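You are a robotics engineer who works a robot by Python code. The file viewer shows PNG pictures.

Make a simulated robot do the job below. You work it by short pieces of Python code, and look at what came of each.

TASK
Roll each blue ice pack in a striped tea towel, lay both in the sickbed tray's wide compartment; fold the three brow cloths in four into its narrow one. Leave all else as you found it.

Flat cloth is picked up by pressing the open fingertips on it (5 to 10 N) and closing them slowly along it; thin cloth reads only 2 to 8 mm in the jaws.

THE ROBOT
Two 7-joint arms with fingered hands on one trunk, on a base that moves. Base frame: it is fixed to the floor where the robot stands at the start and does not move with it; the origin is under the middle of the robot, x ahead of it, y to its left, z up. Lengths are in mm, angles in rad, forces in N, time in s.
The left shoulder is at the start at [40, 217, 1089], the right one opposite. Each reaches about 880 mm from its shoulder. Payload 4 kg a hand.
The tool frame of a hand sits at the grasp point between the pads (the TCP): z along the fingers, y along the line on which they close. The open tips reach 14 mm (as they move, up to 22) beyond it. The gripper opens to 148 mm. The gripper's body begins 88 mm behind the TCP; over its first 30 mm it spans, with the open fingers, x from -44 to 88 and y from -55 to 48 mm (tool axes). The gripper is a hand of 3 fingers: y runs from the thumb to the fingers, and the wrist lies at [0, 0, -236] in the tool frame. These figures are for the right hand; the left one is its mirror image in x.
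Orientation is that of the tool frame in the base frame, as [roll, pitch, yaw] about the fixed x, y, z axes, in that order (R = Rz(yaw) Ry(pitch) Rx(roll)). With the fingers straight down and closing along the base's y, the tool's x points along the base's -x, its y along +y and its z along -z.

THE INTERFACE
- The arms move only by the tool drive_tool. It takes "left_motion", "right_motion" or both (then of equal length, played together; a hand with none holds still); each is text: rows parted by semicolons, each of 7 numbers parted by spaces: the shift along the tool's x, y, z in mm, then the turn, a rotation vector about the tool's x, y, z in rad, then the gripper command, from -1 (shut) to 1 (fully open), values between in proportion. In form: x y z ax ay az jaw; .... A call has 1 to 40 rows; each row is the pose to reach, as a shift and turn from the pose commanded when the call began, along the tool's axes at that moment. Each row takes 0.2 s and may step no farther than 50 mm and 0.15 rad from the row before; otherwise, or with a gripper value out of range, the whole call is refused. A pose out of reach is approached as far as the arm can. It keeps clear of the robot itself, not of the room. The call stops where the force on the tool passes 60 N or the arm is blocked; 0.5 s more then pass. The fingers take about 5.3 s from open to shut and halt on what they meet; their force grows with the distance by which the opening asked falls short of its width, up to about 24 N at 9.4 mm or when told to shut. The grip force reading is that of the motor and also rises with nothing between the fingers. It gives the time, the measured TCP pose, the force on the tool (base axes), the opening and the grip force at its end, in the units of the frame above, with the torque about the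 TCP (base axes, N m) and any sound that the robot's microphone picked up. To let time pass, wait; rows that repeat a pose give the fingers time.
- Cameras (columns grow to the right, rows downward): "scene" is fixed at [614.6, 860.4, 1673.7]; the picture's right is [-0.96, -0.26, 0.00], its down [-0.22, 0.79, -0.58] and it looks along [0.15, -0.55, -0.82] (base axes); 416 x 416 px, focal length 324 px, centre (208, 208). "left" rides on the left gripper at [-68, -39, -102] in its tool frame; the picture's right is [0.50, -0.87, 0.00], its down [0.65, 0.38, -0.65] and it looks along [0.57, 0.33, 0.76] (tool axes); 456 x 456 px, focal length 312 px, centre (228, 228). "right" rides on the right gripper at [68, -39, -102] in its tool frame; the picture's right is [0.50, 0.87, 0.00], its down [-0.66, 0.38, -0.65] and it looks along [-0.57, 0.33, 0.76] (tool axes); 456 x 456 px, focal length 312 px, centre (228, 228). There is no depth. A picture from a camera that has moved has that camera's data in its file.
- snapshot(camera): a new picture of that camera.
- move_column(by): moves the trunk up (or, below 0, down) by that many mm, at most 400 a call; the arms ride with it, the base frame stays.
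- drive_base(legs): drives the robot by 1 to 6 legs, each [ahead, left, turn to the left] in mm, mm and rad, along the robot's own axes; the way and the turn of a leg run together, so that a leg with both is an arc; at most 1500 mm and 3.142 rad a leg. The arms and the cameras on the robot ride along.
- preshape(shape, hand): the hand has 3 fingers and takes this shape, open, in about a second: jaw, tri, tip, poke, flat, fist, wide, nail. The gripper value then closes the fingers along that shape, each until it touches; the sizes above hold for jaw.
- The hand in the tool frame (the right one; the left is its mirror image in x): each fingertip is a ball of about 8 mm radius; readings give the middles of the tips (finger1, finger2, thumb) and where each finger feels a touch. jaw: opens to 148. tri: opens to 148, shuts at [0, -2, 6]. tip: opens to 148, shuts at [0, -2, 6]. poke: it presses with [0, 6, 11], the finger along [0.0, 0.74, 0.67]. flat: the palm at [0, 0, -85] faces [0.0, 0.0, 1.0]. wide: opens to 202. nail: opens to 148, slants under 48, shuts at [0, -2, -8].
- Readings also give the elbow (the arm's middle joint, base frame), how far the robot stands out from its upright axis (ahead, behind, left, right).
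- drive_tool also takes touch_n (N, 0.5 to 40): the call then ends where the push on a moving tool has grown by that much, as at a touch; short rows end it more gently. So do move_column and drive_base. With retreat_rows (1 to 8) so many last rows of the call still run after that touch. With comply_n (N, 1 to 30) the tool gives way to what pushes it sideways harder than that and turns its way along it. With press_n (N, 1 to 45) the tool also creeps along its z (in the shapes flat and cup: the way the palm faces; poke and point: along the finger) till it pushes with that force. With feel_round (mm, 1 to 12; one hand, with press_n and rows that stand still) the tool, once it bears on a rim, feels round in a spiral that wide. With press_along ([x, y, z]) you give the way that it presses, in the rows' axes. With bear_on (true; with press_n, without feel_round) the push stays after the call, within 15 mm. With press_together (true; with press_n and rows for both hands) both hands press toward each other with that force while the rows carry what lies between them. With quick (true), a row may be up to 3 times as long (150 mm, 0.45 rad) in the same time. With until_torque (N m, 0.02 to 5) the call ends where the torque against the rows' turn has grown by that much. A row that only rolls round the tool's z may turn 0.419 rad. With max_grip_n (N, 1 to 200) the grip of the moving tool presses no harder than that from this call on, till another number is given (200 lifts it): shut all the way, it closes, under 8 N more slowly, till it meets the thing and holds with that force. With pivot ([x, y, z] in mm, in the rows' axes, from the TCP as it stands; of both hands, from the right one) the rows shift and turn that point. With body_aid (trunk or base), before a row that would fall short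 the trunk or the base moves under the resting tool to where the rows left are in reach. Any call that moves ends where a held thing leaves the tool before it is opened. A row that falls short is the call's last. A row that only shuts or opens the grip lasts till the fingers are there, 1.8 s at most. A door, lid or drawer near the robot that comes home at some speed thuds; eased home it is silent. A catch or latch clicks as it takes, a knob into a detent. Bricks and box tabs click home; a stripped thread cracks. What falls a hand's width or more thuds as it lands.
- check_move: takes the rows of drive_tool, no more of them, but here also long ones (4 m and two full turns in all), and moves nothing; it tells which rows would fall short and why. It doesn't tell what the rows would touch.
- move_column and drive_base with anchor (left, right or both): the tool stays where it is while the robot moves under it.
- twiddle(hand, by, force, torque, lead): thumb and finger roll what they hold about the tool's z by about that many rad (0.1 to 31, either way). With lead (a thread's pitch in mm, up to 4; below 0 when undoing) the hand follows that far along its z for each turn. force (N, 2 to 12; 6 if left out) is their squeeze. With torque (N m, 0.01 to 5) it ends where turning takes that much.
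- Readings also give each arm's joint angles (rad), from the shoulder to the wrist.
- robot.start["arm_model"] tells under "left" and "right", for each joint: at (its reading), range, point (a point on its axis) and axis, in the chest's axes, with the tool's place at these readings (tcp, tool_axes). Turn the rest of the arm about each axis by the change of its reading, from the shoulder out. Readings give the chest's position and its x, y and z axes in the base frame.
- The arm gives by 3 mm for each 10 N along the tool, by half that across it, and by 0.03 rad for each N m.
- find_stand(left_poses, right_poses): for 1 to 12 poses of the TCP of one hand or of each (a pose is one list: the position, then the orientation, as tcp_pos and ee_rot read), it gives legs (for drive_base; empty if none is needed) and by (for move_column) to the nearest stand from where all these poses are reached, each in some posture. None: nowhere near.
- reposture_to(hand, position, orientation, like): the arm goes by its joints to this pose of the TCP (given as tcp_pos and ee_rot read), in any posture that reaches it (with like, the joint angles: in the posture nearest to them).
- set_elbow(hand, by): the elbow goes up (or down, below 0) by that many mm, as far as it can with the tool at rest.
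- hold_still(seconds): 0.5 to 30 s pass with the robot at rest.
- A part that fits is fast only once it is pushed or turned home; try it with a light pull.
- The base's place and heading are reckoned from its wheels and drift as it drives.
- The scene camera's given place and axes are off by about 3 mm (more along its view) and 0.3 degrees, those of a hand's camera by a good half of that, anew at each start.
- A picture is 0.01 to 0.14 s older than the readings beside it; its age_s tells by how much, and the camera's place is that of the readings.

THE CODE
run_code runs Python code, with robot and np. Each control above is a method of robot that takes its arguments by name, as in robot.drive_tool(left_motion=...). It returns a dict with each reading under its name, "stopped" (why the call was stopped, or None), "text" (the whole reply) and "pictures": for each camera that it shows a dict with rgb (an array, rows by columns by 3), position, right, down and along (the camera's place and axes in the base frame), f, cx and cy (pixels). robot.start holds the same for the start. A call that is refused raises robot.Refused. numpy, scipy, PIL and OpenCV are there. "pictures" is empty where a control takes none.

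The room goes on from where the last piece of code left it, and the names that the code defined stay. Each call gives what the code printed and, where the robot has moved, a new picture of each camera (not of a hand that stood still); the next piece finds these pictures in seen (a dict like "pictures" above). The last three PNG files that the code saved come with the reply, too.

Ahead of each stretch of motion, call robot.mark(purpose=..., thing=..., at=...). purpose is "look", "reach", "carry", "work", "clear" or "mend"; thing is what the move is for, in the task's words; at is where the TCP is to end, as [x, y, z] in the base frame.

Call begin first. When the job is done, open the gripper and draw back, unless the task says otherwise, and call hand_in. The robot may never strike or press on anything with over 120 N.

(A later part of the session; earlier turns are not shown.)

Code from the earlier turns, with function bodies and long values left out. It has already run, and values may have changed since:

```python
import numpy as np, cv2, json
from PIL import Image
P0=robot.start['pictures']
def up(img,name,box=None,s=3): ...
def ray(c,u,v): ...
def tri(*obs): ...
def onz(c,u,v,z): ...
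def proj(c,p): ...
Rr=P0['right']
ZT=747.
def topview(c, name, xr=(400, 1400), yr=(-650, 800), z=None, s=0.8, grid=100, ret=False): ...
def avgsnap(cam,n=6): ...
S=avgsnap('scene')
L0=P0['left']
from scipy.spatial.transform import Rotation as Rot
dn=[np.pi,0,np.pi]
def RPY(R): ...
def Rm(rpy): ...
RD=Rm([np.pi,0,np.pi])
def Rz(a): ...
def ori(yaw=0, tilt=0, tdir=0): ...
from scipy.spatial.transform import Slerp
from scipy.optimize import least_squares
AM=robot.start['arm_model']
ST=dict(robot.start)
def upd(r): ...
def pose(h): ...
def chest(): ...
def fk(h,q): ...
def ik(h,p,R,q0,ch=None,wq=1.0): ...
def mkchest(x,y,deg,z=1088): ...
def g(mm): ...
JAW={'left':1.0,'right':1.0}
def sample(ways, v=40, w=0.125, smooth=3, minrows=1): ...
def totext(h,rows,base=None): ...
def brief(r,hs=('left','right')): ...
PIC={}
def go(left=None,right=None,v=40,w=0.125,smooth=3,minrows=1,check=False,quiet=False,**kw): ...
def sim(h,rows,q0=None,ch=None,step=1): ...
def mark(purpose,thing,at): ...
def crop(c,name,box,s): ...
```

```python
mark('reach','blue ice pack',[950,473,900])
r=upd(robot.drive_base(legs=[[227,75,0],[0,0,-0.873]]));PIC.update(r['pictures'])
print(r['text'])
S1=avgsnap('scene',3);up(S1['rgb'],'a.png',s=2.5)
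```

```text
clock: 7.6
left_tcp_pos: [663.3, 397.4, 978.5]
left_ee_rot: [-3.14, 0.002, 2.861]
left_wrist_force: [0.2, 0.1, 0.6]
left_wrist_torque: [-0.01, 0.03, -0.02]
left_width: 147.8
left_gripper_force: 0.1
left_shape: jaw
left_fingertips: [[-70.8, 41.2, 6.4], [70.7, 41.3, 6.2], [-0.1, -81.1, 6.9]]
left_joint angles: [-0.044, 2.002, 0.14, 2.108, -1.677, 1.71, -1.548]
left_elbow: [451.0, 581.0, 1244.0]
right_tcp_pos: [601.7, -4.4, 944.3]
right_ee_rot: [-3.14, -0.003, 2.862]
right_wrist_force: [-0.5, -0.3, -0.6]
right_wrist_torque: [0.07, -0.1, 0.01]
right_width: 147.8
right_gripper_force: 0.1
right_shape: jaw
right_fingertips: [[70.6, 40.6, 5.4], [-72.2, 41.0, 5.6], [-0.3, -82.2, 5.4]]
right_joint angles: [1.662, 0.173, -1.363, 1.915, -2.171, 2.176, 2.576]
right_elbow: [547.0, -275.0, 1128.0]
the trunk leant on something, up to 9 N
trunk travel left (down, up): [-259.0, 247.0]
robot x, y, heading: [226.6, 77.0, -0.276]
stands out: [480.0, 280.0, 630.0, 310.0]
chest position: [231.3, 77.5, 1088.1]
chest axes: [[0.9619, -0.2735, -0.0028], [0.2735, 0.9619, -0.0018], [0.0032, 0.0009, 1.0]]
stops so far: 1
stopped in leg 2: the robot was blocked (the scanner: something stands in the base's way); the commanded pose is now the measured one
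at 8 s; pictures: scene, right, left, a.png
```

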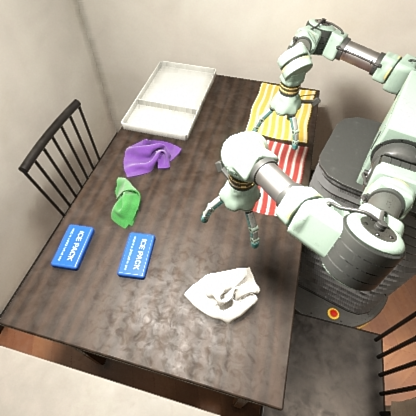

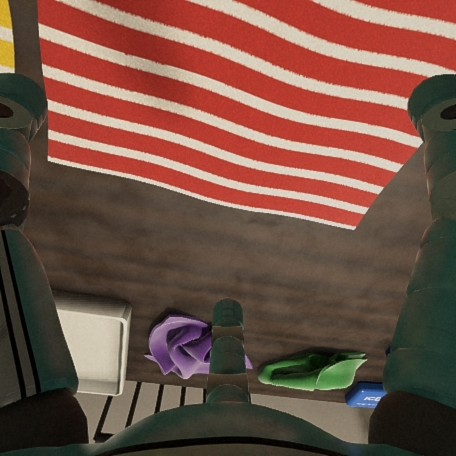

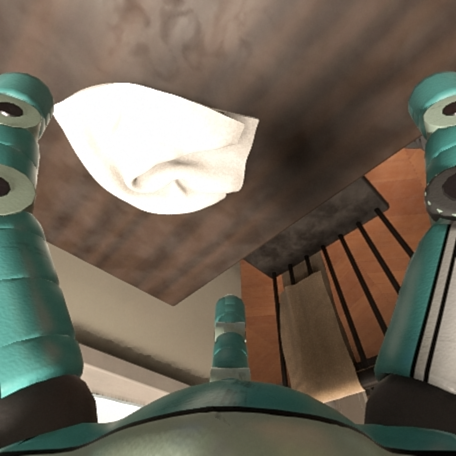

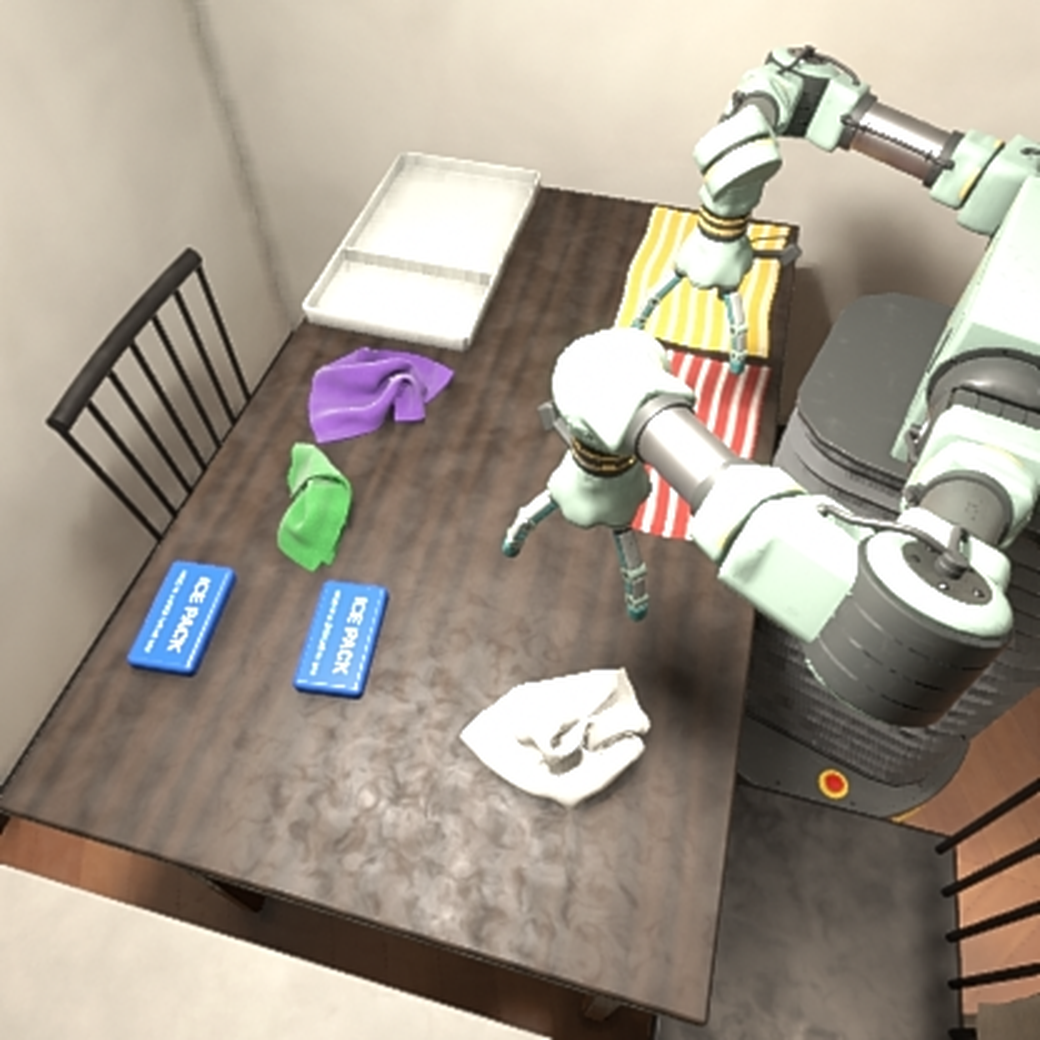

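```python
a=cv2.cvtColor(S['rgb'],cv2.COLOR_RGB2GRAY).astype(np.float32);b=cv2.cvtColor(S1['rgb'],cv2.COLOR_RGB2GRAY).astype(np.float32)
for box in [(110,50,220,180),(40,215,170,290),(170,260,300,416)]:
    print(cv2.phaseCorrelate(a[box[1]:box[3],box[0]:box[2]].copy(),b[box[1]:box[3],box[0]:box[2]].copy()))
crop(S,'a.png',(300,100,416,340),5)
crop(S1,'b.png',(280,90,416,340),5)
```

```text
((-0.03628647996495005, 0.48346684032590304), 0.973050577375624)
((0.5094440810681391, 0.5019150055221147), 0.9905379890159325)
((0.4811892805819298, -0.039090439843349145), 0.9812047590149774)
at 8 s; pictures: a.png, b.png
```

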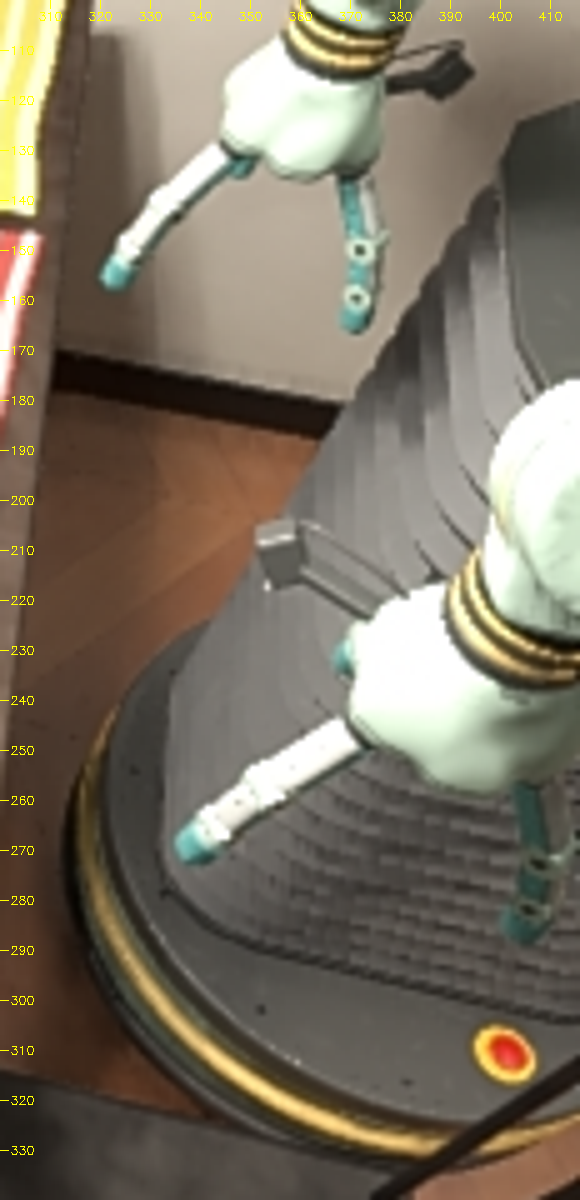

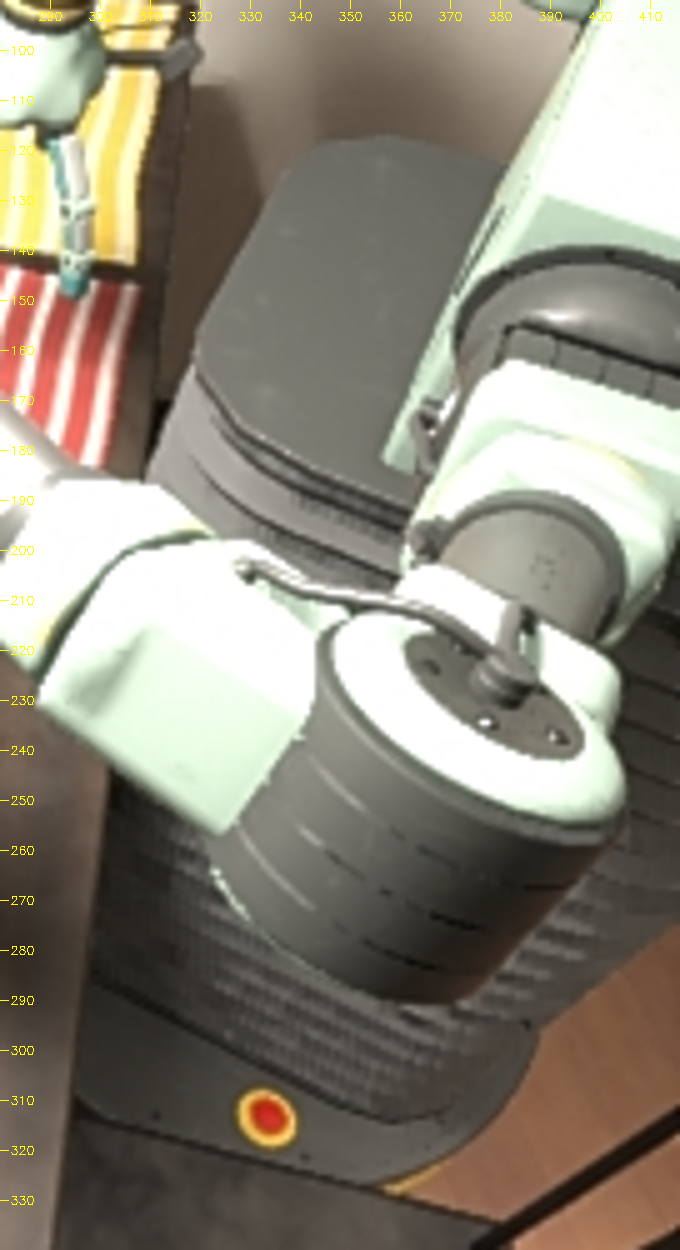

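```python
def torob(p,b): 
    return (Rz(-b[2])@(np.array(p)-np.array([b[0],b[1],0])))[:2].round().tolist()
b0=[-2,-0.4,-0.001];b1=ST['robot x, y, heading']
print('bottom',[torob(onz(S,u,v,205),b0) for u,v in [(335,235),(333,245),(332.5,275),(340,285),(350,290),(416,304)]],[torob(onz(S1,u,v,205),b1) for u,v in [(298,286),(340,308),(360,314),(372,310),(385,296)]])
print('estop',torob(onz(S,401,311,208),b0),torob(onz(S1,333.5,313.5,208),b1))
for z in (820,860,900,940):
    print(z,[torob(onz(S,u,v,z),b0) for u,v in [(416,120),(403,124),(400,135),(403,165),(409,177)]],'\n   ',[torob(onz(S1,u,v,z),b1) for u,v in [(380,122),(357,117),(342,120),(336,127),(320,155),(319,162),(325,172),(345,186),(362,191)]], 'chest',torob(onz(S1,357,182,z),b1))
print([onz(PIC['left'],u,v,ZT).round() for u,v in [(172,305),(415,141),(300,218)]])
print([onz(Rr,u/2.5,v/2.5,ZT).round() for u,v in [(0,110),(500,375),(1030,645)]])
crop(PIC['right'],'a.png',(30,270,400,420),3.4)
crop(PIC['left'],'b.png',(40,60,290,240),4.5)
```

```text
bottom [[203.0, -144.0], [210.0, -81.0], [204.0, 88.0], [167.0, 130.0], [120.0, 143.0], [-173.0, 131.0]] [[95.0, 142.0], [-109.0, 141.0], [-194.0, 121.0], [-236.0, 75.0], [-270.0, -22.0]]
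estop [-103.0, 185.0] [-91.0, 182.0]
820 [[90.0, -351.0], [141.0, -312.0], [157.0, -242.0], [156.0, -82.0], [140.0, -28.0]] 
    [[103.0, -364.0], [189.0, -346.0], [235.0, -297.0], [242.0, -245.0], [243.0, -67.0], [234.0, -32.0], [200.0, 2.0], [121.0, 28.0], [65.0, 20.0]] chest [91.0, -11.0]
860 [[115.0, -294.0], [164.0, -257.0], [178.0, -191.0], [178.0, -37.0], [163.0, 14.0]] 
    [[105.0, -306.0], [188.0, -290.0], [232.0, -243.0], [239.0, -193.0], [240.0, -24.0], [231.0, 10.0], [198.0, 43.0], [123.0, 67.0], [70.0, 59.0]] chest [94.0, 30.0]
900 [[139.0, -237.0], [186.0, -202.0], [200.0, -139.0], [199.0, 7.0], [185.0, 55.0]] 
    [[108.0, -249.0], [187.0, -233.0], [228.0, -189.0], [235.0, -141.0], [236.0, 20.0], [227.0, 51.0], [196.0, 83.0], [124.0, 106.0], [74.0, 98.0]] chest [97.0, 71.0]
940 [[164.0, -180.0], [208.0, -147.0], [221.0, -87.0], [221.0, 51.0], [207.0, 97.0]] 
    [[111.0, -192.0], [185.0, -177.0], [225.0, -135.0], [231.0, -90.0], [232.0, 63.0], [224.0, 93.0], [194.0, 123.0], [126.0, 145.0], [79.0, 138.0]] chest [101.0, 112.0]
Traceback (most recent call last):
  File "code9", line 9, in <module>
    print([onz(PIC['left'],u,v,ZT).round() for u,v in [(172,305),(415,141),(300,218)]])
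               ~~~^^^^^^^^
KeyError: 'left'
at 8 s; pictures: none, as the robot has not moved
```

```python
def snap(c): return robot.snapshot(camera=c)['pictures'][c]
R1=snap('right');L1=snap('left')
print([onz(L1,u,v,ZT).round() for u,v in [(172,305),(415,141),(300,218)]])
print([onz(Rr,u/2.5,v/2.5,ZT).round() for u,v in [(0,110),(500,375),(1030,645)]])
print([onz(R1,u,v,ZT+2).round() for u,v in [(355,228),(48.5,159)]],[onz(S,u,v,ZT+2).round() for u,v in [(672/3,609/3),(739/3,407/3)]])
crop(R1,'a.png',(30,270,400,420),3.4)
crop(L1,'b.png',(40,60,290,240),4.5)
topview(R1,'c.png',xr=(560,1300),yr=(-300,560),s=1.3)
```

```text
[array([464., 748., 747.]), array([455., 305., 747.]), array([459., 466., 747.])]
[array([ 455., -154.,  747.]), array([458.,  35., 747.]), array([457., 360., 747.])]
[array([734., 192., 749.]), array([ 726., -169.,  749.])] [array([738., 197., 749.]), array([ 730., -162.,  749.])]
at 8 s; pictures: a.png, b.png, c.png
```

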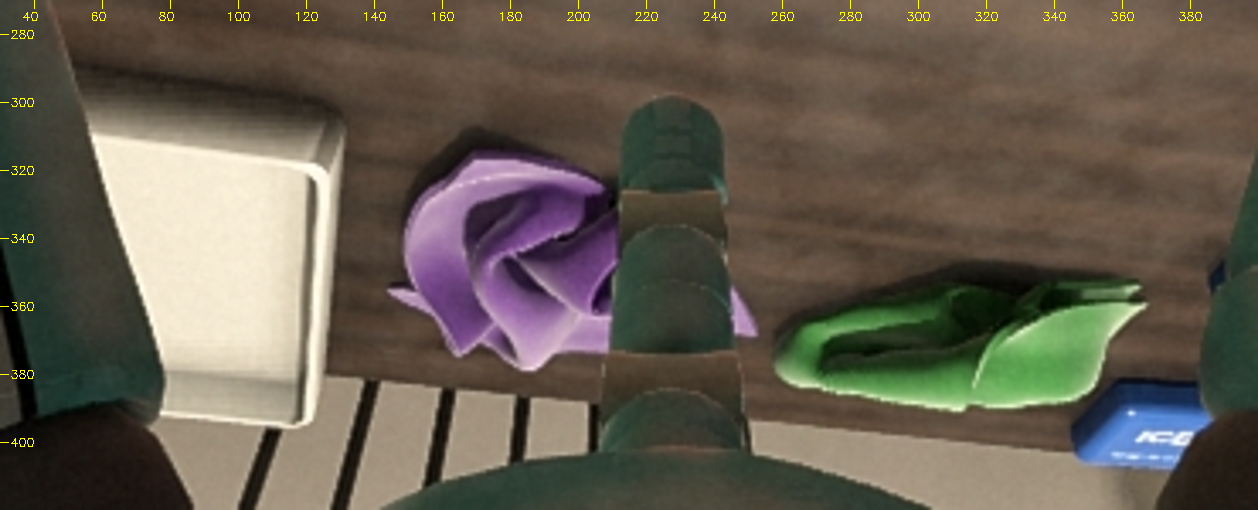

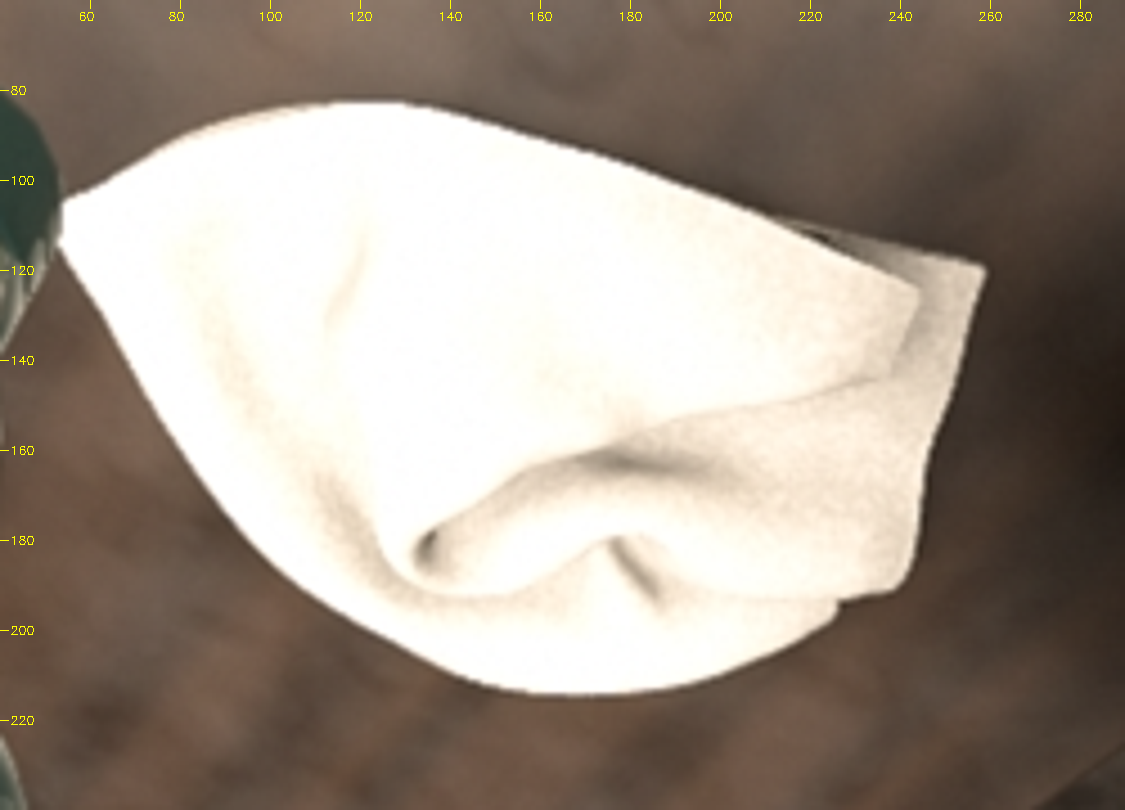

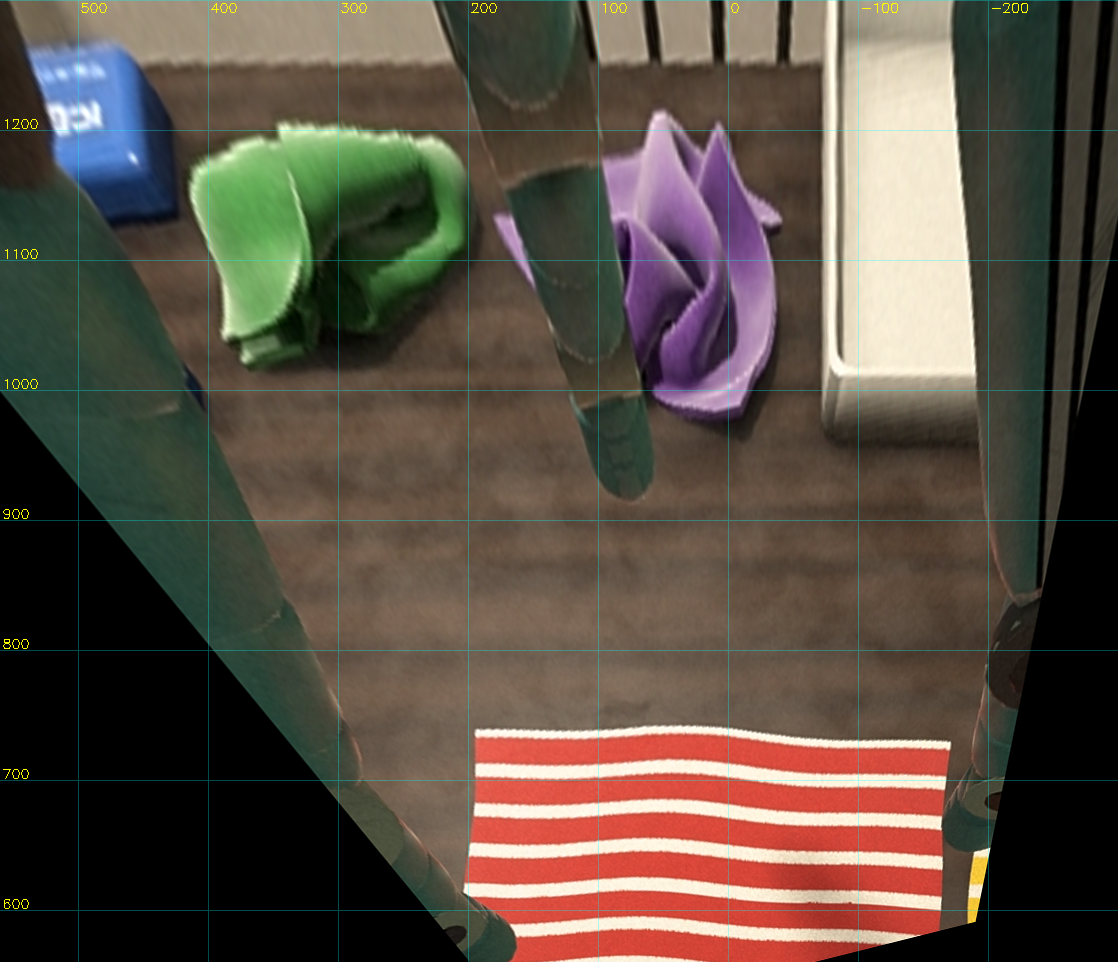

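```python
OUT=np.array([(221,68),(207,112),(178,140),(115,158),(-115,158),(-190,135),(-225,75)],float);OUT=np.r_[OUT,OUT*[1,-1]]
def support(th): return float((OUT@np.array([np.cos(th),-np.sin(th)])).max())
def legs_to(*steps):
    x,y,th=ST['robot x, y, heading'];L=[]
    for s in steps:
        if len(s)==2:
            d=Rz(-th)@np.array([s[0]-x,s[1]-y,0]);L.append([round(d[0],1),round(d[1],1),0]);x,y=s
        else:
            L.append([0,0,round(s[0]-th,4)]);th=s[0]
        print('  at',x,y,round(th,3),'clear of table',round(455-x-support(th)))
    return L
def drive(*steps,**kw):
    r=upd(robot.drive_base(legs=legs_to(*steps),**kw));brief(r);print(ST['robot x, y, heading'],ST['chest position']);return r
mark('mend','blue ice pack',[780,130,978])
r=drive((200,92),(-1.02,),(225,92))
```

```text
at 200 92 -0.276 clear of table 24
  at 200 92 -1.02 clear of table 43
  at 225 92 -1.02 clear of table 18
t 12.9 stopped: stopped in leg 3: the robot was blocked (the scanner: something stands in the base's way); the commanded pose is now the measured one
  left [745.3, 25.1, 978.4] [-3.14, 0.002, 2.105] F [0.3, 0.3, 0.1] w 147.8 gf 0.1 elb [717.0, 305.0, 1244.0]
  right [424.6, -224.6, 944.2] [-3.14, -0.003, 2.105] F [0.2, 0.1, -0.2] w 147.8 gf 0.1 elb [199.0, -383.0, 1128.0]
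   > the trunk leant on something, up to 6 N
   > stops so far: 2
   > stopped in leg 3: the robot was blocked (the scanner: something stands in the base's way); the commanded pose is now the measured one
[211.5, 88.5, -1.037] [212.0, 88.9, 1088.1]
at 13 s; pictures: scene, right, left
```

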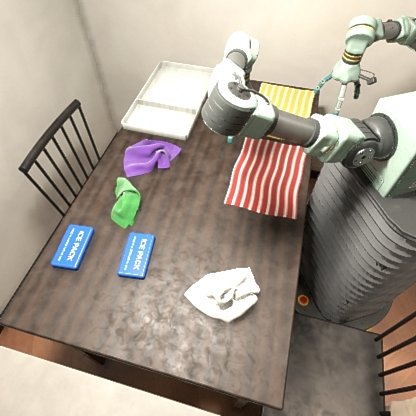

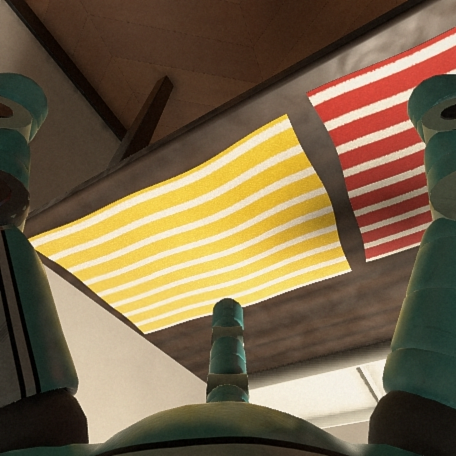

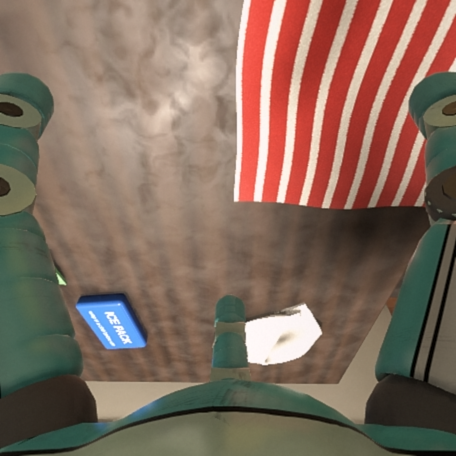

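```python
R2=seen['right'];L2=seen['left'];S2=avgsnap('scene',3)
print('edge R',[onz(R2,u,v,ZT).round() for u,v in [(28,232),(200,132),(440,8)]])
print('edge L',[onz(L2,u,v,ZT).round() for u,v in [(338,383),(392,313)]])
print('estop',torob(onz(S2,303,300,208),ST['robot x, y, heading']))
a=cv2.cvtColor(S['rgb'],cv2.COLOR_RGB2GRAY).astype(np.float32);b=cv2.cvtColor(S2['rgb'],cv2.COLOR_RGB2GRAY).astype(np.float32)
for box in [(110,110,190,190),(40,210,168,290),(170,260,290,388)]:
    print(cv2.phaseCorrelate(a[box[1]:box[3],box[0]:box[2]].copy(),b[box[1]:box[3],box[0]:box[2]].copy()))
crop(S2,'a.png',(270,80,416,350),4.5)
topview(R2,'b.png',xr=(400,1000),yr=(-650,50),s=1.5,grid=50)
topview(L2,'c.png',xr=(400,1100),yr=(-50,800),s=1.3,grid=50)
```

```text
edge R [array([ 460., -540.,  747.]), array([ 456., -276.,  747.]), array([463., -56., 747.])]
edge L [array([467., 734., 747.]), array([439., 437., 747.])]
estop [-81.0, 182.0]
((-0.00983864823360392, -0.02150642111872969), 0.9983746093511582)
((0.003702003042803881, 0.008057918031170175), 0.9974805255420506)
((0.02406813924667972, 0.014450733944443073), 0.9942040376365184)
at 13 s; pictures: a.png, b.png, c.png
```

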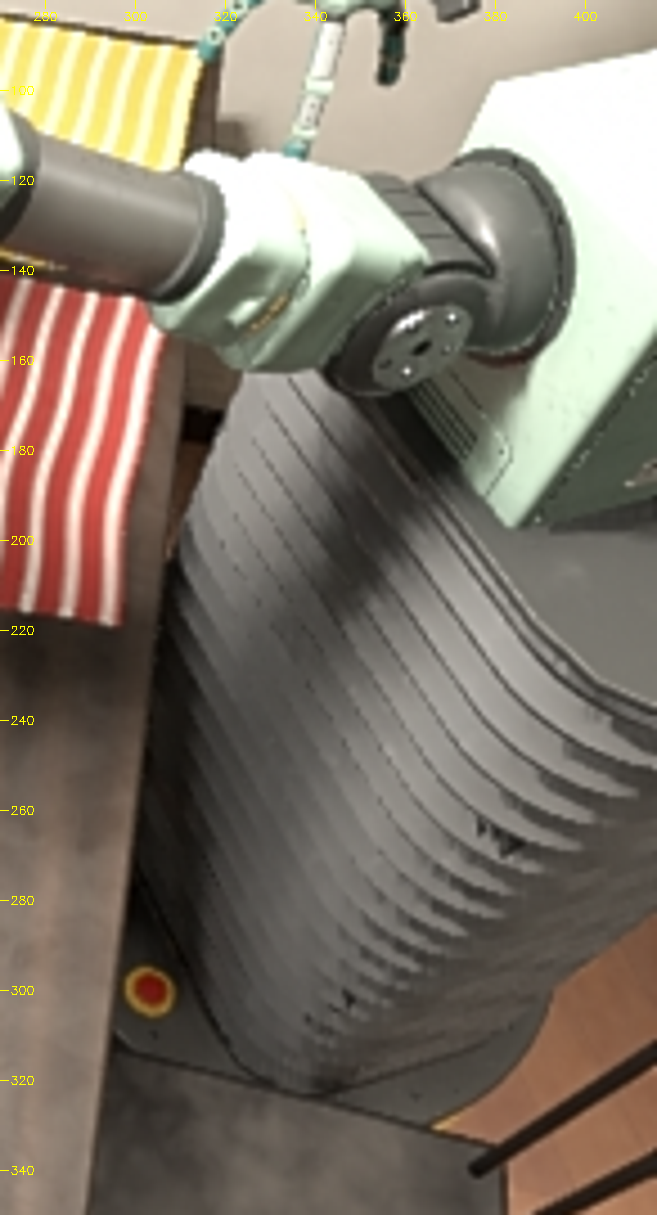

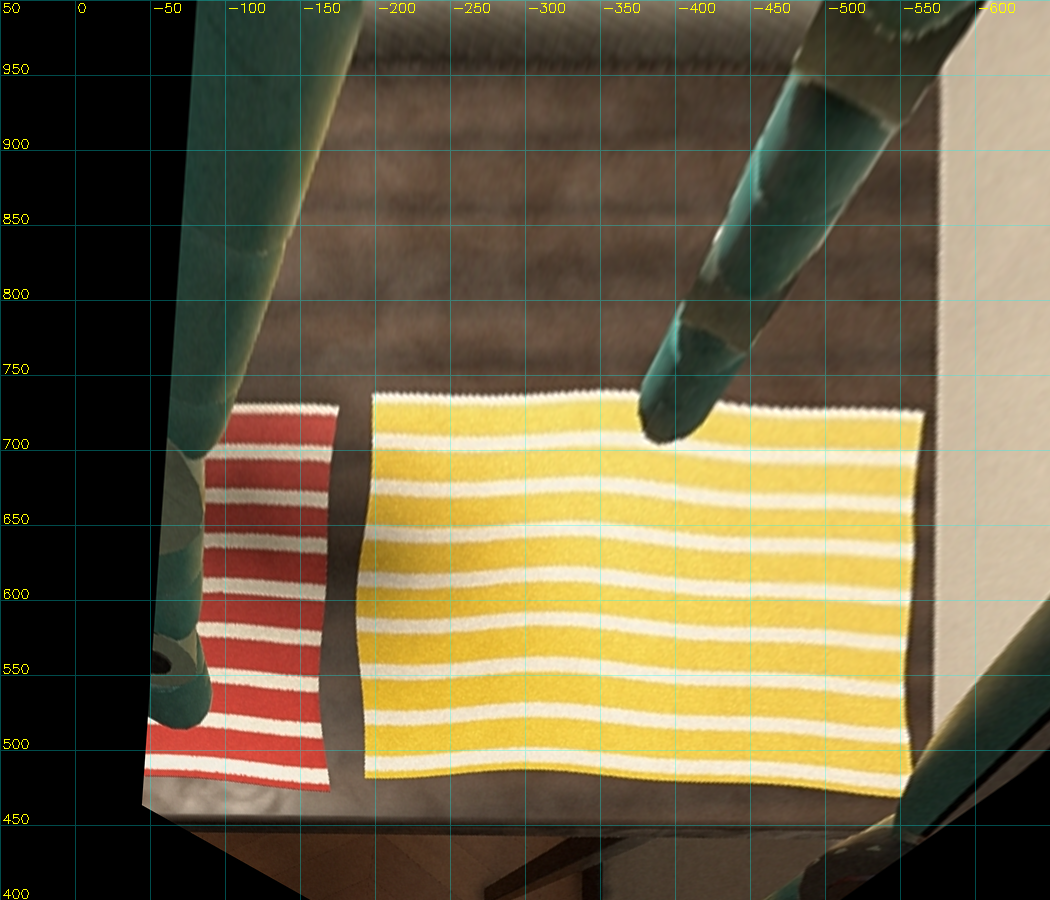

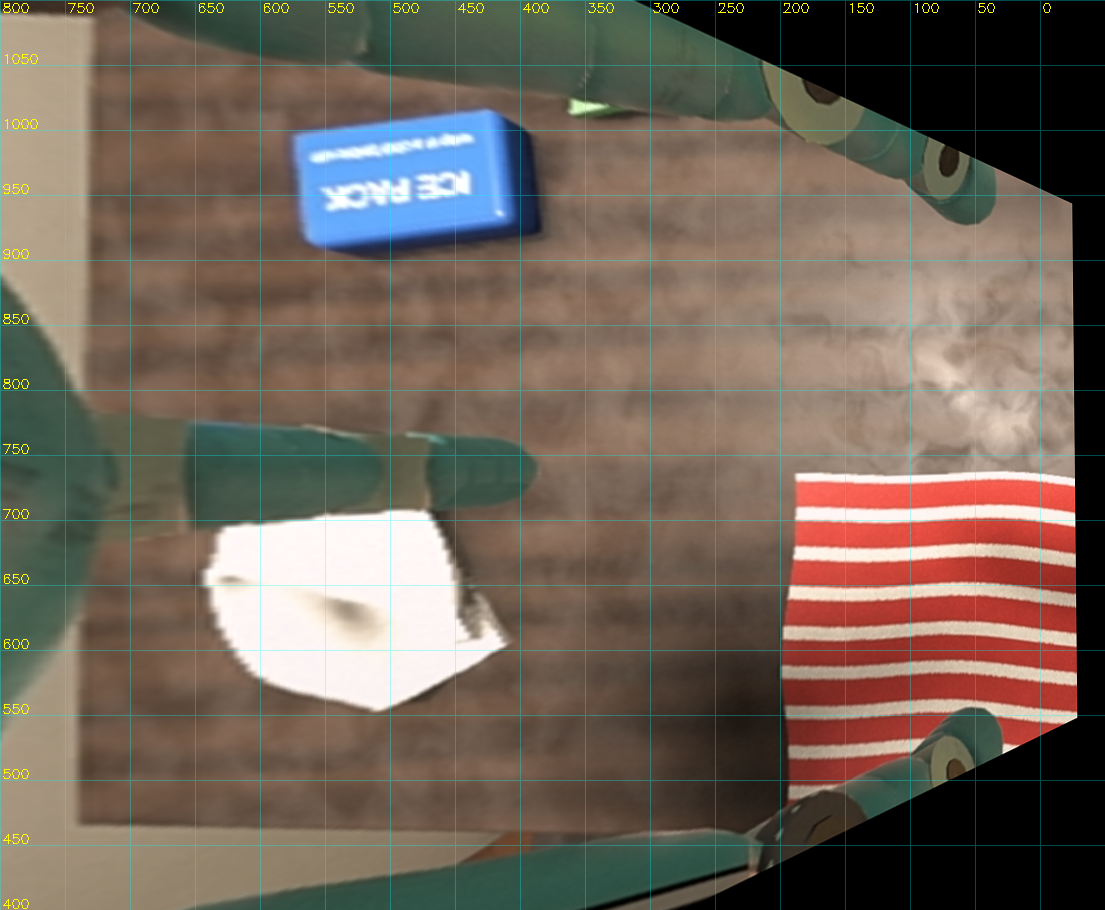

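```python
bx,by,bt=ST['robot x, y, heading'];res=set()
for x in (1000,1040,1070,1100,1130):
  for y in (-400,-250,-100,50):
    for h in('left','right'):
        r=robot.find_stand(**{h+'_poses':[[x,y,790]+dn]})
        if r['legs']:
            X=np.array([bx,by,0.]);t=bt
            for l in r['legs']: X+=Rz(t)@np.array([l[0],l[1],0]);t+=l[2]
            res.add((round(np.degrees(t)),round(X[0]),round(X[1]),r['by'],x,h))
for a in sorted(res):print(a)
```

```text
(-89, 250, 24, 0.0, 1000, 'left')
(-89, 250, 24, 0.0, 1040, 'left')
(-89, 250, 24, 0.0, 1070, 'left')
(-89, 261, -143, 0.0, 1000, 'left')
(-89, 261, -143, 0.0, 1040, 'left')
(-89, 261, -143, 0.0, 1070, 'left')
(-89, 288, -41, -200.0, 1000, 'left')
(-89, 288, -41, -200.0, 1040, 'left')
(-89, 288, -41, -200.0, 1070, 'left')
at 13 s; pictures: scene
```

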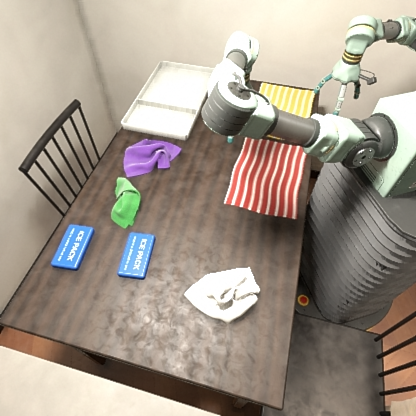

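```python
topview(L2,'a.png',xr=(880,1030),yr=(370,570),z=769,s=4,grid=50)
W=[([850,330,930],ori(40)),([934,459,860],ori(97.5))]
go(left=W,check=True)
o=sample({'left':W+[([934,459,770],ori(97.5)),([934,459,830],ori(97.5)),([610,50,830],ori(0)),([610,50,772],ori(0))]})['left']
q=sim('left',o,step=3)
```

```text
24 rows: every row is in reach
left fingertips at the last pose, as now bent (base frame): [[883.0, 525.0, 856.0], [902.0, 384.0, 856.0], [1014.0, 470.0, 856.0]]
[747.0, 31.0, 977.0] err 0.0 [-0.03, 1.99, 0.11, 2.1, -1.69, 1.72, -1.54] elbow [718.0, 308.0, 1240.0]
[768.0, 91.0, 968.0] err 0.0 [0.33, 2.03, -0.32, 2.1, -1.68, 1.66, -1.35] elbow [689.0, 356.0, 1242.0]
[790.0, 156.0, 958.0] err 0.0 [0.55, 2.13, -0.67, 2.06, -1.63, 1.57, -1.18] elbow [653.0, 393.0, 1252.0]
[813.0, 221.0, 947.0] err 0.0 [0.66, 2.2, -0.92, 1.97, -1.6, 1.5, -1.02] elbow [626.0, 417.0, 1255.0]
[835.0, 287.0, 937.0] err 0.0 [0.73, 2.24, -1.1, 1.83, -1.57, 1.47, -0.87] elbow [610.0, 432.0, 1251.0]
[861.0, 346.0, 921.0] err 0.0 [0.78, 2.23, -1.24, 1.65, -1.54, 1.45, -0.71] elbow [610.0, 439.0, 1239.0]
[892.0, 394.0, 895.0] err 0.0 [0.81, 2.15, -1.36, 1.42, -1.5, 1.44, -0.52] elbow [629.0, 437.0, 1215.0]
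[923.0, 442.0, 869.0] err 0.0 [0.84, 2.04, -1.47, 1.13, -1.44, 1.46, -0.38] elbow [655.0, 428.0, 1183.0]
[934.0, 459.0, 793.0] err 0.0 [0.98, 1.9, -1.74, 0.97, -1.31, 1.31, -0.31] elbow [680.0, 417.0, 1136.0]
[906.0, 424.0, 830.0] err 0.0 [0.89, 2.04, -1.57, 1.27, -1.42, 1.3, -0.24] elbow [651.0, 434.0, 1178.0]
[835.0, 335.0, 830.0] err 0.0 [0.87, 2.16, -1.48, 1.79, -1.6, 1.18, -0.11] elbow [621.0, 446.0, 1207.0]
[765.0, 245.0, 830.0] err 0.0 [0.83, 2.15, -1.36, 2.18, -1.8, 1.18, -0.0] elbow [627.0, 440.0, 1212.0]
[694.0, 156.0, 830.0] err 0.0 [0.78, 1.98, -1.15, 2.47, -2.03, 1.35, 0.1] elbow [674.0, 409.0, 1182.0]
[624.0, 68.0, 828.0] err 34.6 [1.02, 1.52, -1.13, 2.48, -2.19, 1.85, -0.09] elbow [750.0, 314.0, 1076.0]
[610.0, 50.0, 772.0] err 28.4 [0.92, 1.4, -1.25, 2.48, -2.38, 1.76, 0.0] elbow [760.0, 281.0, 1041.0]
at 13 s; pictures: scene, a.png
```

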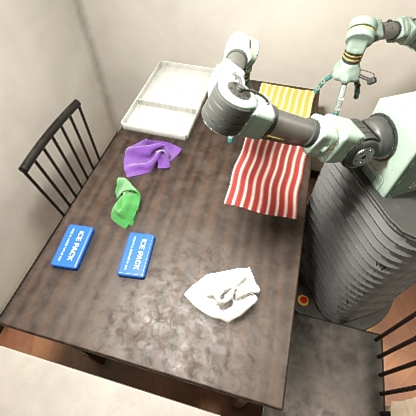

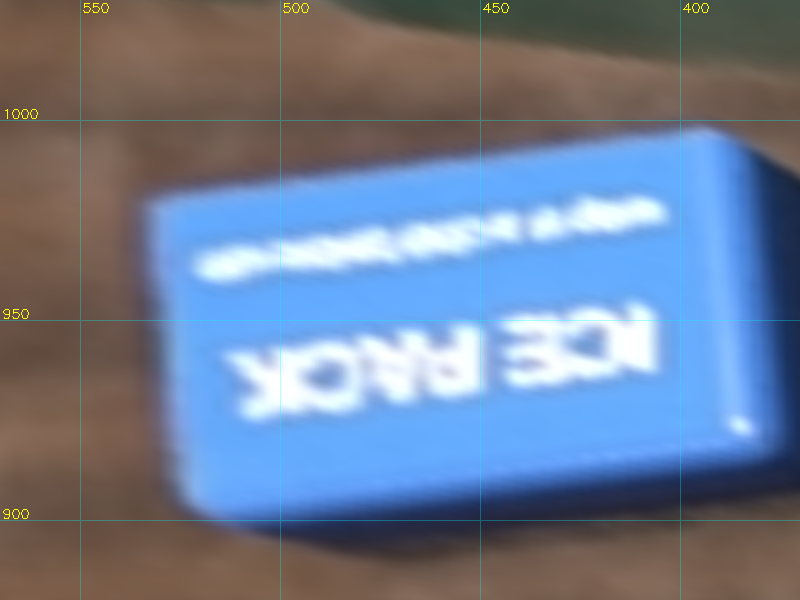

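```python
print('chair foot',onz(Rr,313,97,0).round(), 'table leg', onz(R2,166,77,0).round())
print(cv2.phaseCorrelate(a0:=cv2.cvtColor(S['rgb'],cv2.COLOR_RGB2GRAY).astype(np.float32)[336:416,352:416].copy(),cv2.cvtColor(S2['rgb'],cv2.COLOR_RGB2GRAY).astype(np.float32)[336:416,352:416].copy()))
mark('reach','blue ice pack',[932,457,850])
r=go(left=[([850,330,930],ori(45)),([932,457,850],ori(98))],right=[([390,-250,975],ori(-59.4),g(60)),([360,-270,1000],ori(-59.4),g(60))],w=0.14)
print(ST['right_fingertips'],ST['chest position'])
L3=PIC['left'];topview(L3,'a.png',xr=(870,1030),yr=(360,560),z=769,s=4.5,grid=20)
```

```text
chair foot [468. 392.   0.] table leg [ 502. -492.    0.]
((-0.0363044573137401, 0.03466492910509089), 0.939787149336189)
t 18.6 stopped: None
  left [930.9, 457.4, 851.6] [3.14, 0.0, -1.431] F [0.1, 0.3, 0.1] w 147.8 gf 0.0 elb [657.0, 435.0, 1153.0]
  right [358.5, -269.1, 1001.0] [-3.14, -0.003, 2.105] F [0.5, -0.3, 0.1] w 61.2 gf 0.1 elb [121.0, -403.0, 1168.0]
   > left joints allow a turn about the tool's z of: [2.618, -3.316]
   > right joints allow a turn about the tool's z of: [0.873, -5.411]
   > stops so far: 2
[[32.8, 18.9, 5.5], [-32.5, 19.2, 6.5], [-0.1, -37.5, 6.5]] [211.7, 90.2, 1087.9]
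Traceback (most recent call last):
  File "code15", line 7, in <module>
    L3=PIC['left'];topview(L3,'a.png',xr=(870,1030),yr=(360,560),z=769,s=4.5,grid=20)
       ~~~^^^^^^^^
KeyError: 'left'
at 19 s; pictures: scene, right, left
```

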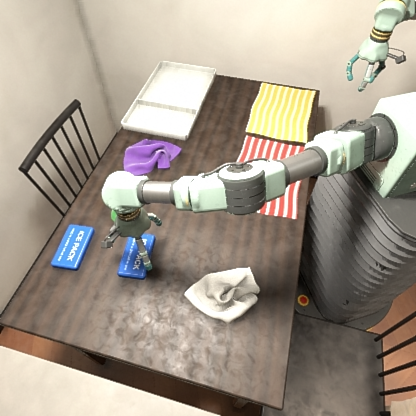

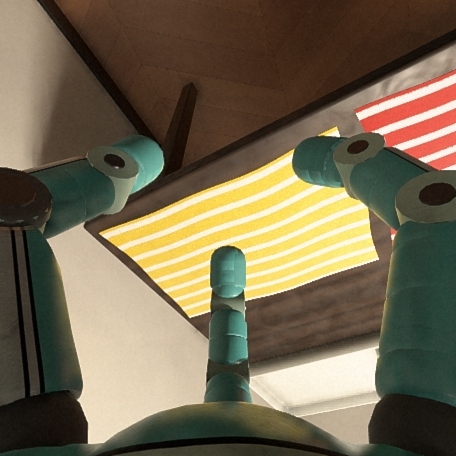

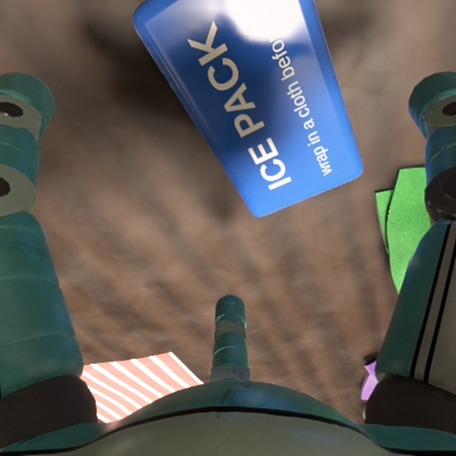

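```python
L3=seen['left'];topview(L3,'a.png',xr=(870,1030),yr=(360,560),z=769,s=4.5,grid=20)
crop(L3,'b.png',(110,0,400,240),3.5);crop(L2,'c.png',(65,280,165,360),9)
```

```text
at 19 s; pictures: a.png, b.png, c.png
```

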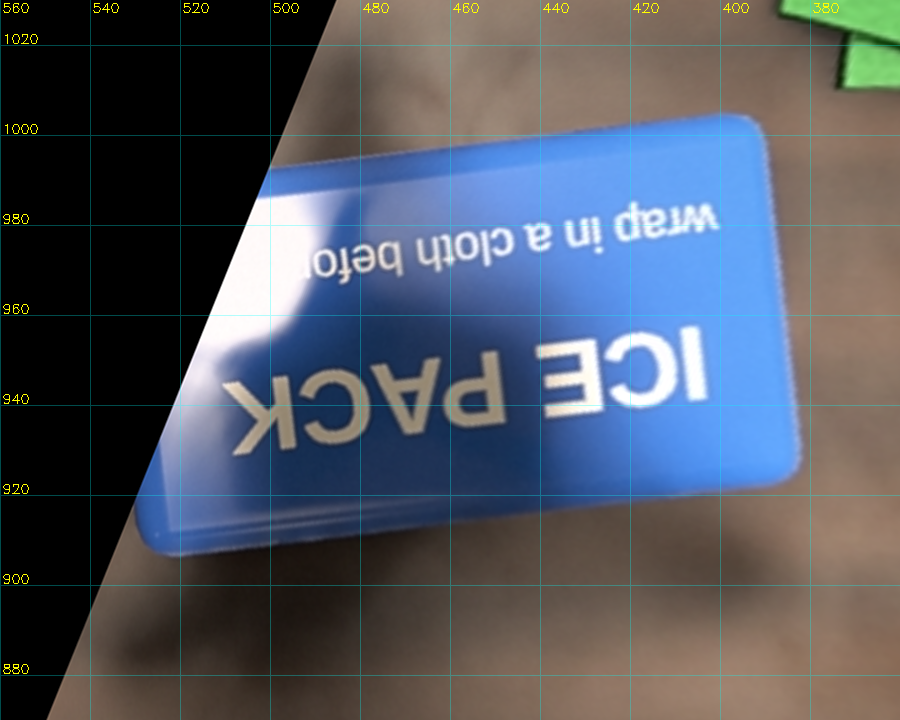

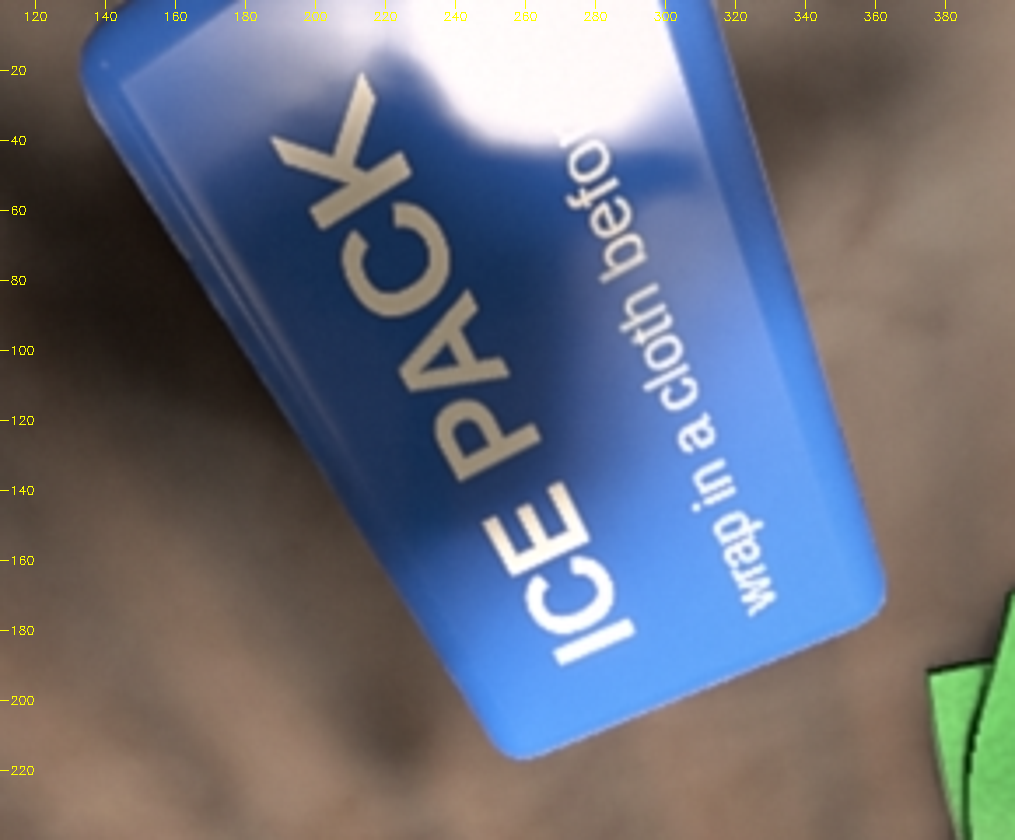

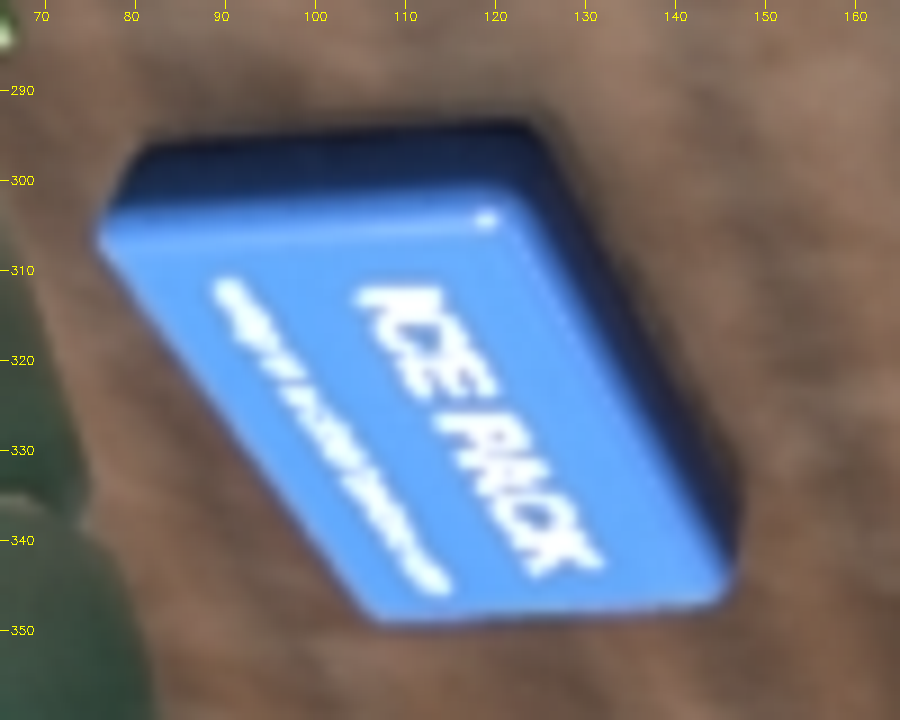

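```python
mark('reach','blue ice pack',[938,459,764])
Rg=ori(96.5)
r=go(left=[([938,459,815],Rg),([938,459,776],Rg)],v=[30,18],smooth=2)
r=go(left=[([938,459,754],Rg)],v=3,smooth=1,touch_n=4)
print(r['text'])
```

```text
t 20.0 stopped: None
  left [938.6, 459.9, 776.1] [-3.138, 0.002, -1.456] F [0.3, 0.0, 0.6] w 147.8 gf 0.0 elb [676.0, 423.0, 1115.0]
   > left joints allow a turn about the tool's z of: [2.618, -3.316]
   > stops so far: 2
t 22.0 stopped: stopped in row 8 (left hand): the force on the tool changed by as much as was asked; the commanded pose now lies on the row's line, as far along as the tool got
  left [938.1, 458.6, 763.2] [-3.138, 0.0, -1.456] F [0.0, 0.2, 1.9] w 147.8 gf 0.1 elb [679.0, 420.0, 1109.0]
   > left_touch: [[-71.0, 40.3, 13.0], [70.7, 41.3, 12.6], [0.1, -82.1, 12.8]]
   > left joints allow a turn about the tool's z of: [2.618, -3.316]
   > stops so far: 2
   > stopped in row 8 (left hand): the force on the tool changed by as much as was asked; the commanded pose now lies on the row's line, as far along as the tool got
clock: 22.0
left_tcp_pos: [938.1, 458.6, 763.2]
left_ee_rot: [-3.138, 0.0, -1.456]
left_wrist_force: [0.0, 0.2, 1.9]
left_wrist_torque: [0.0, 0.0, -0.02]
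left_width: 147.8
left_gripper_force: 0.1
left_shape: jaw
left_fingertips: [[-70.8, 41.2, 6.4], [70.7, 41.3, 6.2], [-0.1, -81.1, 6.9]]
left_touch: [[-71.0, 40.3, 13.0], [70.7, 41.3, 12.6], [0.1, -82.1, 12.8]]
left_joint angles: [1.213, 1.88, -1.901, 0.937, -1.412, 1.312, -0.304]
left_elbow: [679.0, 420.0, 1109.0]
right_tcp_pos: [358.8, -269.1, 1001.0]
right_ee_rot: [-3.14, -0.003, 2.105]
right_wrist_force: [0.1, -0.2, -0.1]
right_wrist_torque: [0.03, 0.01, 0.01]
right_width: 61.2
right_gripper_force: 0.1
right_shape: jaw
right_fingertips: [[32.8, 18.9, 5.5], [-32.5, 19.2, 6.5], [-0.1, -37.5, 6.5]]
right_joint angles: [1.778, 0.387, -1.312, 1.986, -2.058, 2.248, 2.428]
right_elbow: [121.0, -403.0, 1168.0]
left joints allow a turn about the tool's z of: [2.618, -3.316]
trunk travel left (down, up): [-259.0, 247.0]
robot x, y, heading: [211.5, 88.5, -1.037]
stands out: [460.0, 280.0, 900.0, 390.0]
chest position: [211.7, 90.1, 1087.9]
chest axes: [[0.5112, -0.8595, -0.0025], [0.8595, 0.5112, -0.0023], [0.0032, -0.0009, 1.0]]
stops so far: 2
stopped in row 8 (left hand): the force on the tool changed by as much as was asked; the commanded pose now lies on the row's line, as far along as the tool got
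at 22 s; pictures: scene, left
```

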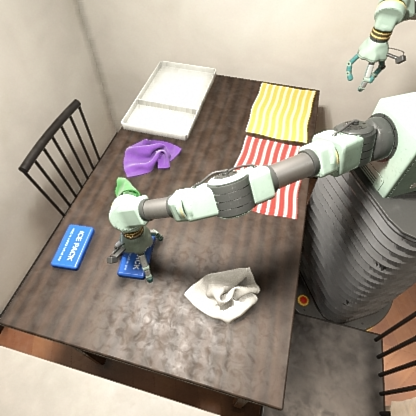

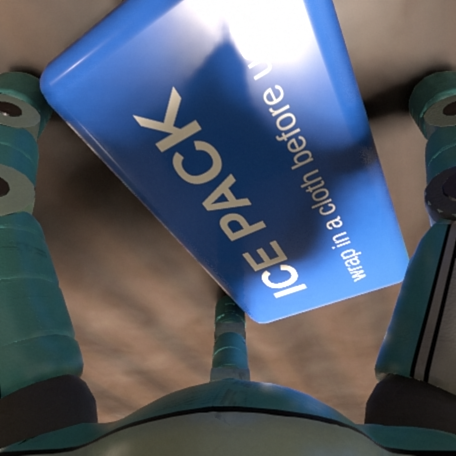

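```python
ZT=750.
r=go(left=[([938,459,766.5],Rg,g(102))],smooth=1,minrows=9,max_grip_n=18)
print(ST['left_fingertips'])
mark('carry','blue ice pack',[608,-332,800])
r=go(left=[([936,456,800],Rg)],v=12,smooth=2)
```

```text
t 24.7 stopped: None
  left [937.8, 459.1, 765.0] [3.136, 0.0, -1.464] F [0.9, 0.4, -0.3] w 99.0 gf 0.8 elb [680.0, 419.0, 1109.0]
   > left_touch: [[-46.3, 23.0, 6.8], [47.9, 24.3, 8.3], [0.4, -60.4, -5.3]]
   > left joints allow a turn about the tool's z of: [2.618, -3.316]
   > stops so far: 2
[[-45.9, 29.6, 6.5], [45.7, 30.5, 6.6], [0.0, -67.7, 6.1]]
t 25.9 stopped: None
  left [935.9, 455.8, 800.6] [3.14, 0.002, -1.457] F [0.2, 0.1, -3.3] w 101.2 gf 0.3 elb [670.0, 427.0, 1131.0]
   > left_touch: [[-47.4, 22.9, 5.6], [46.8, 23.4, 5.8], [0.7, -60.6, 0.2]]
   > left joints allow a turn about the tool's z of: [2.618, -3.316]
   > stops so far: 2
at 26 s; pictures: scene, left
```

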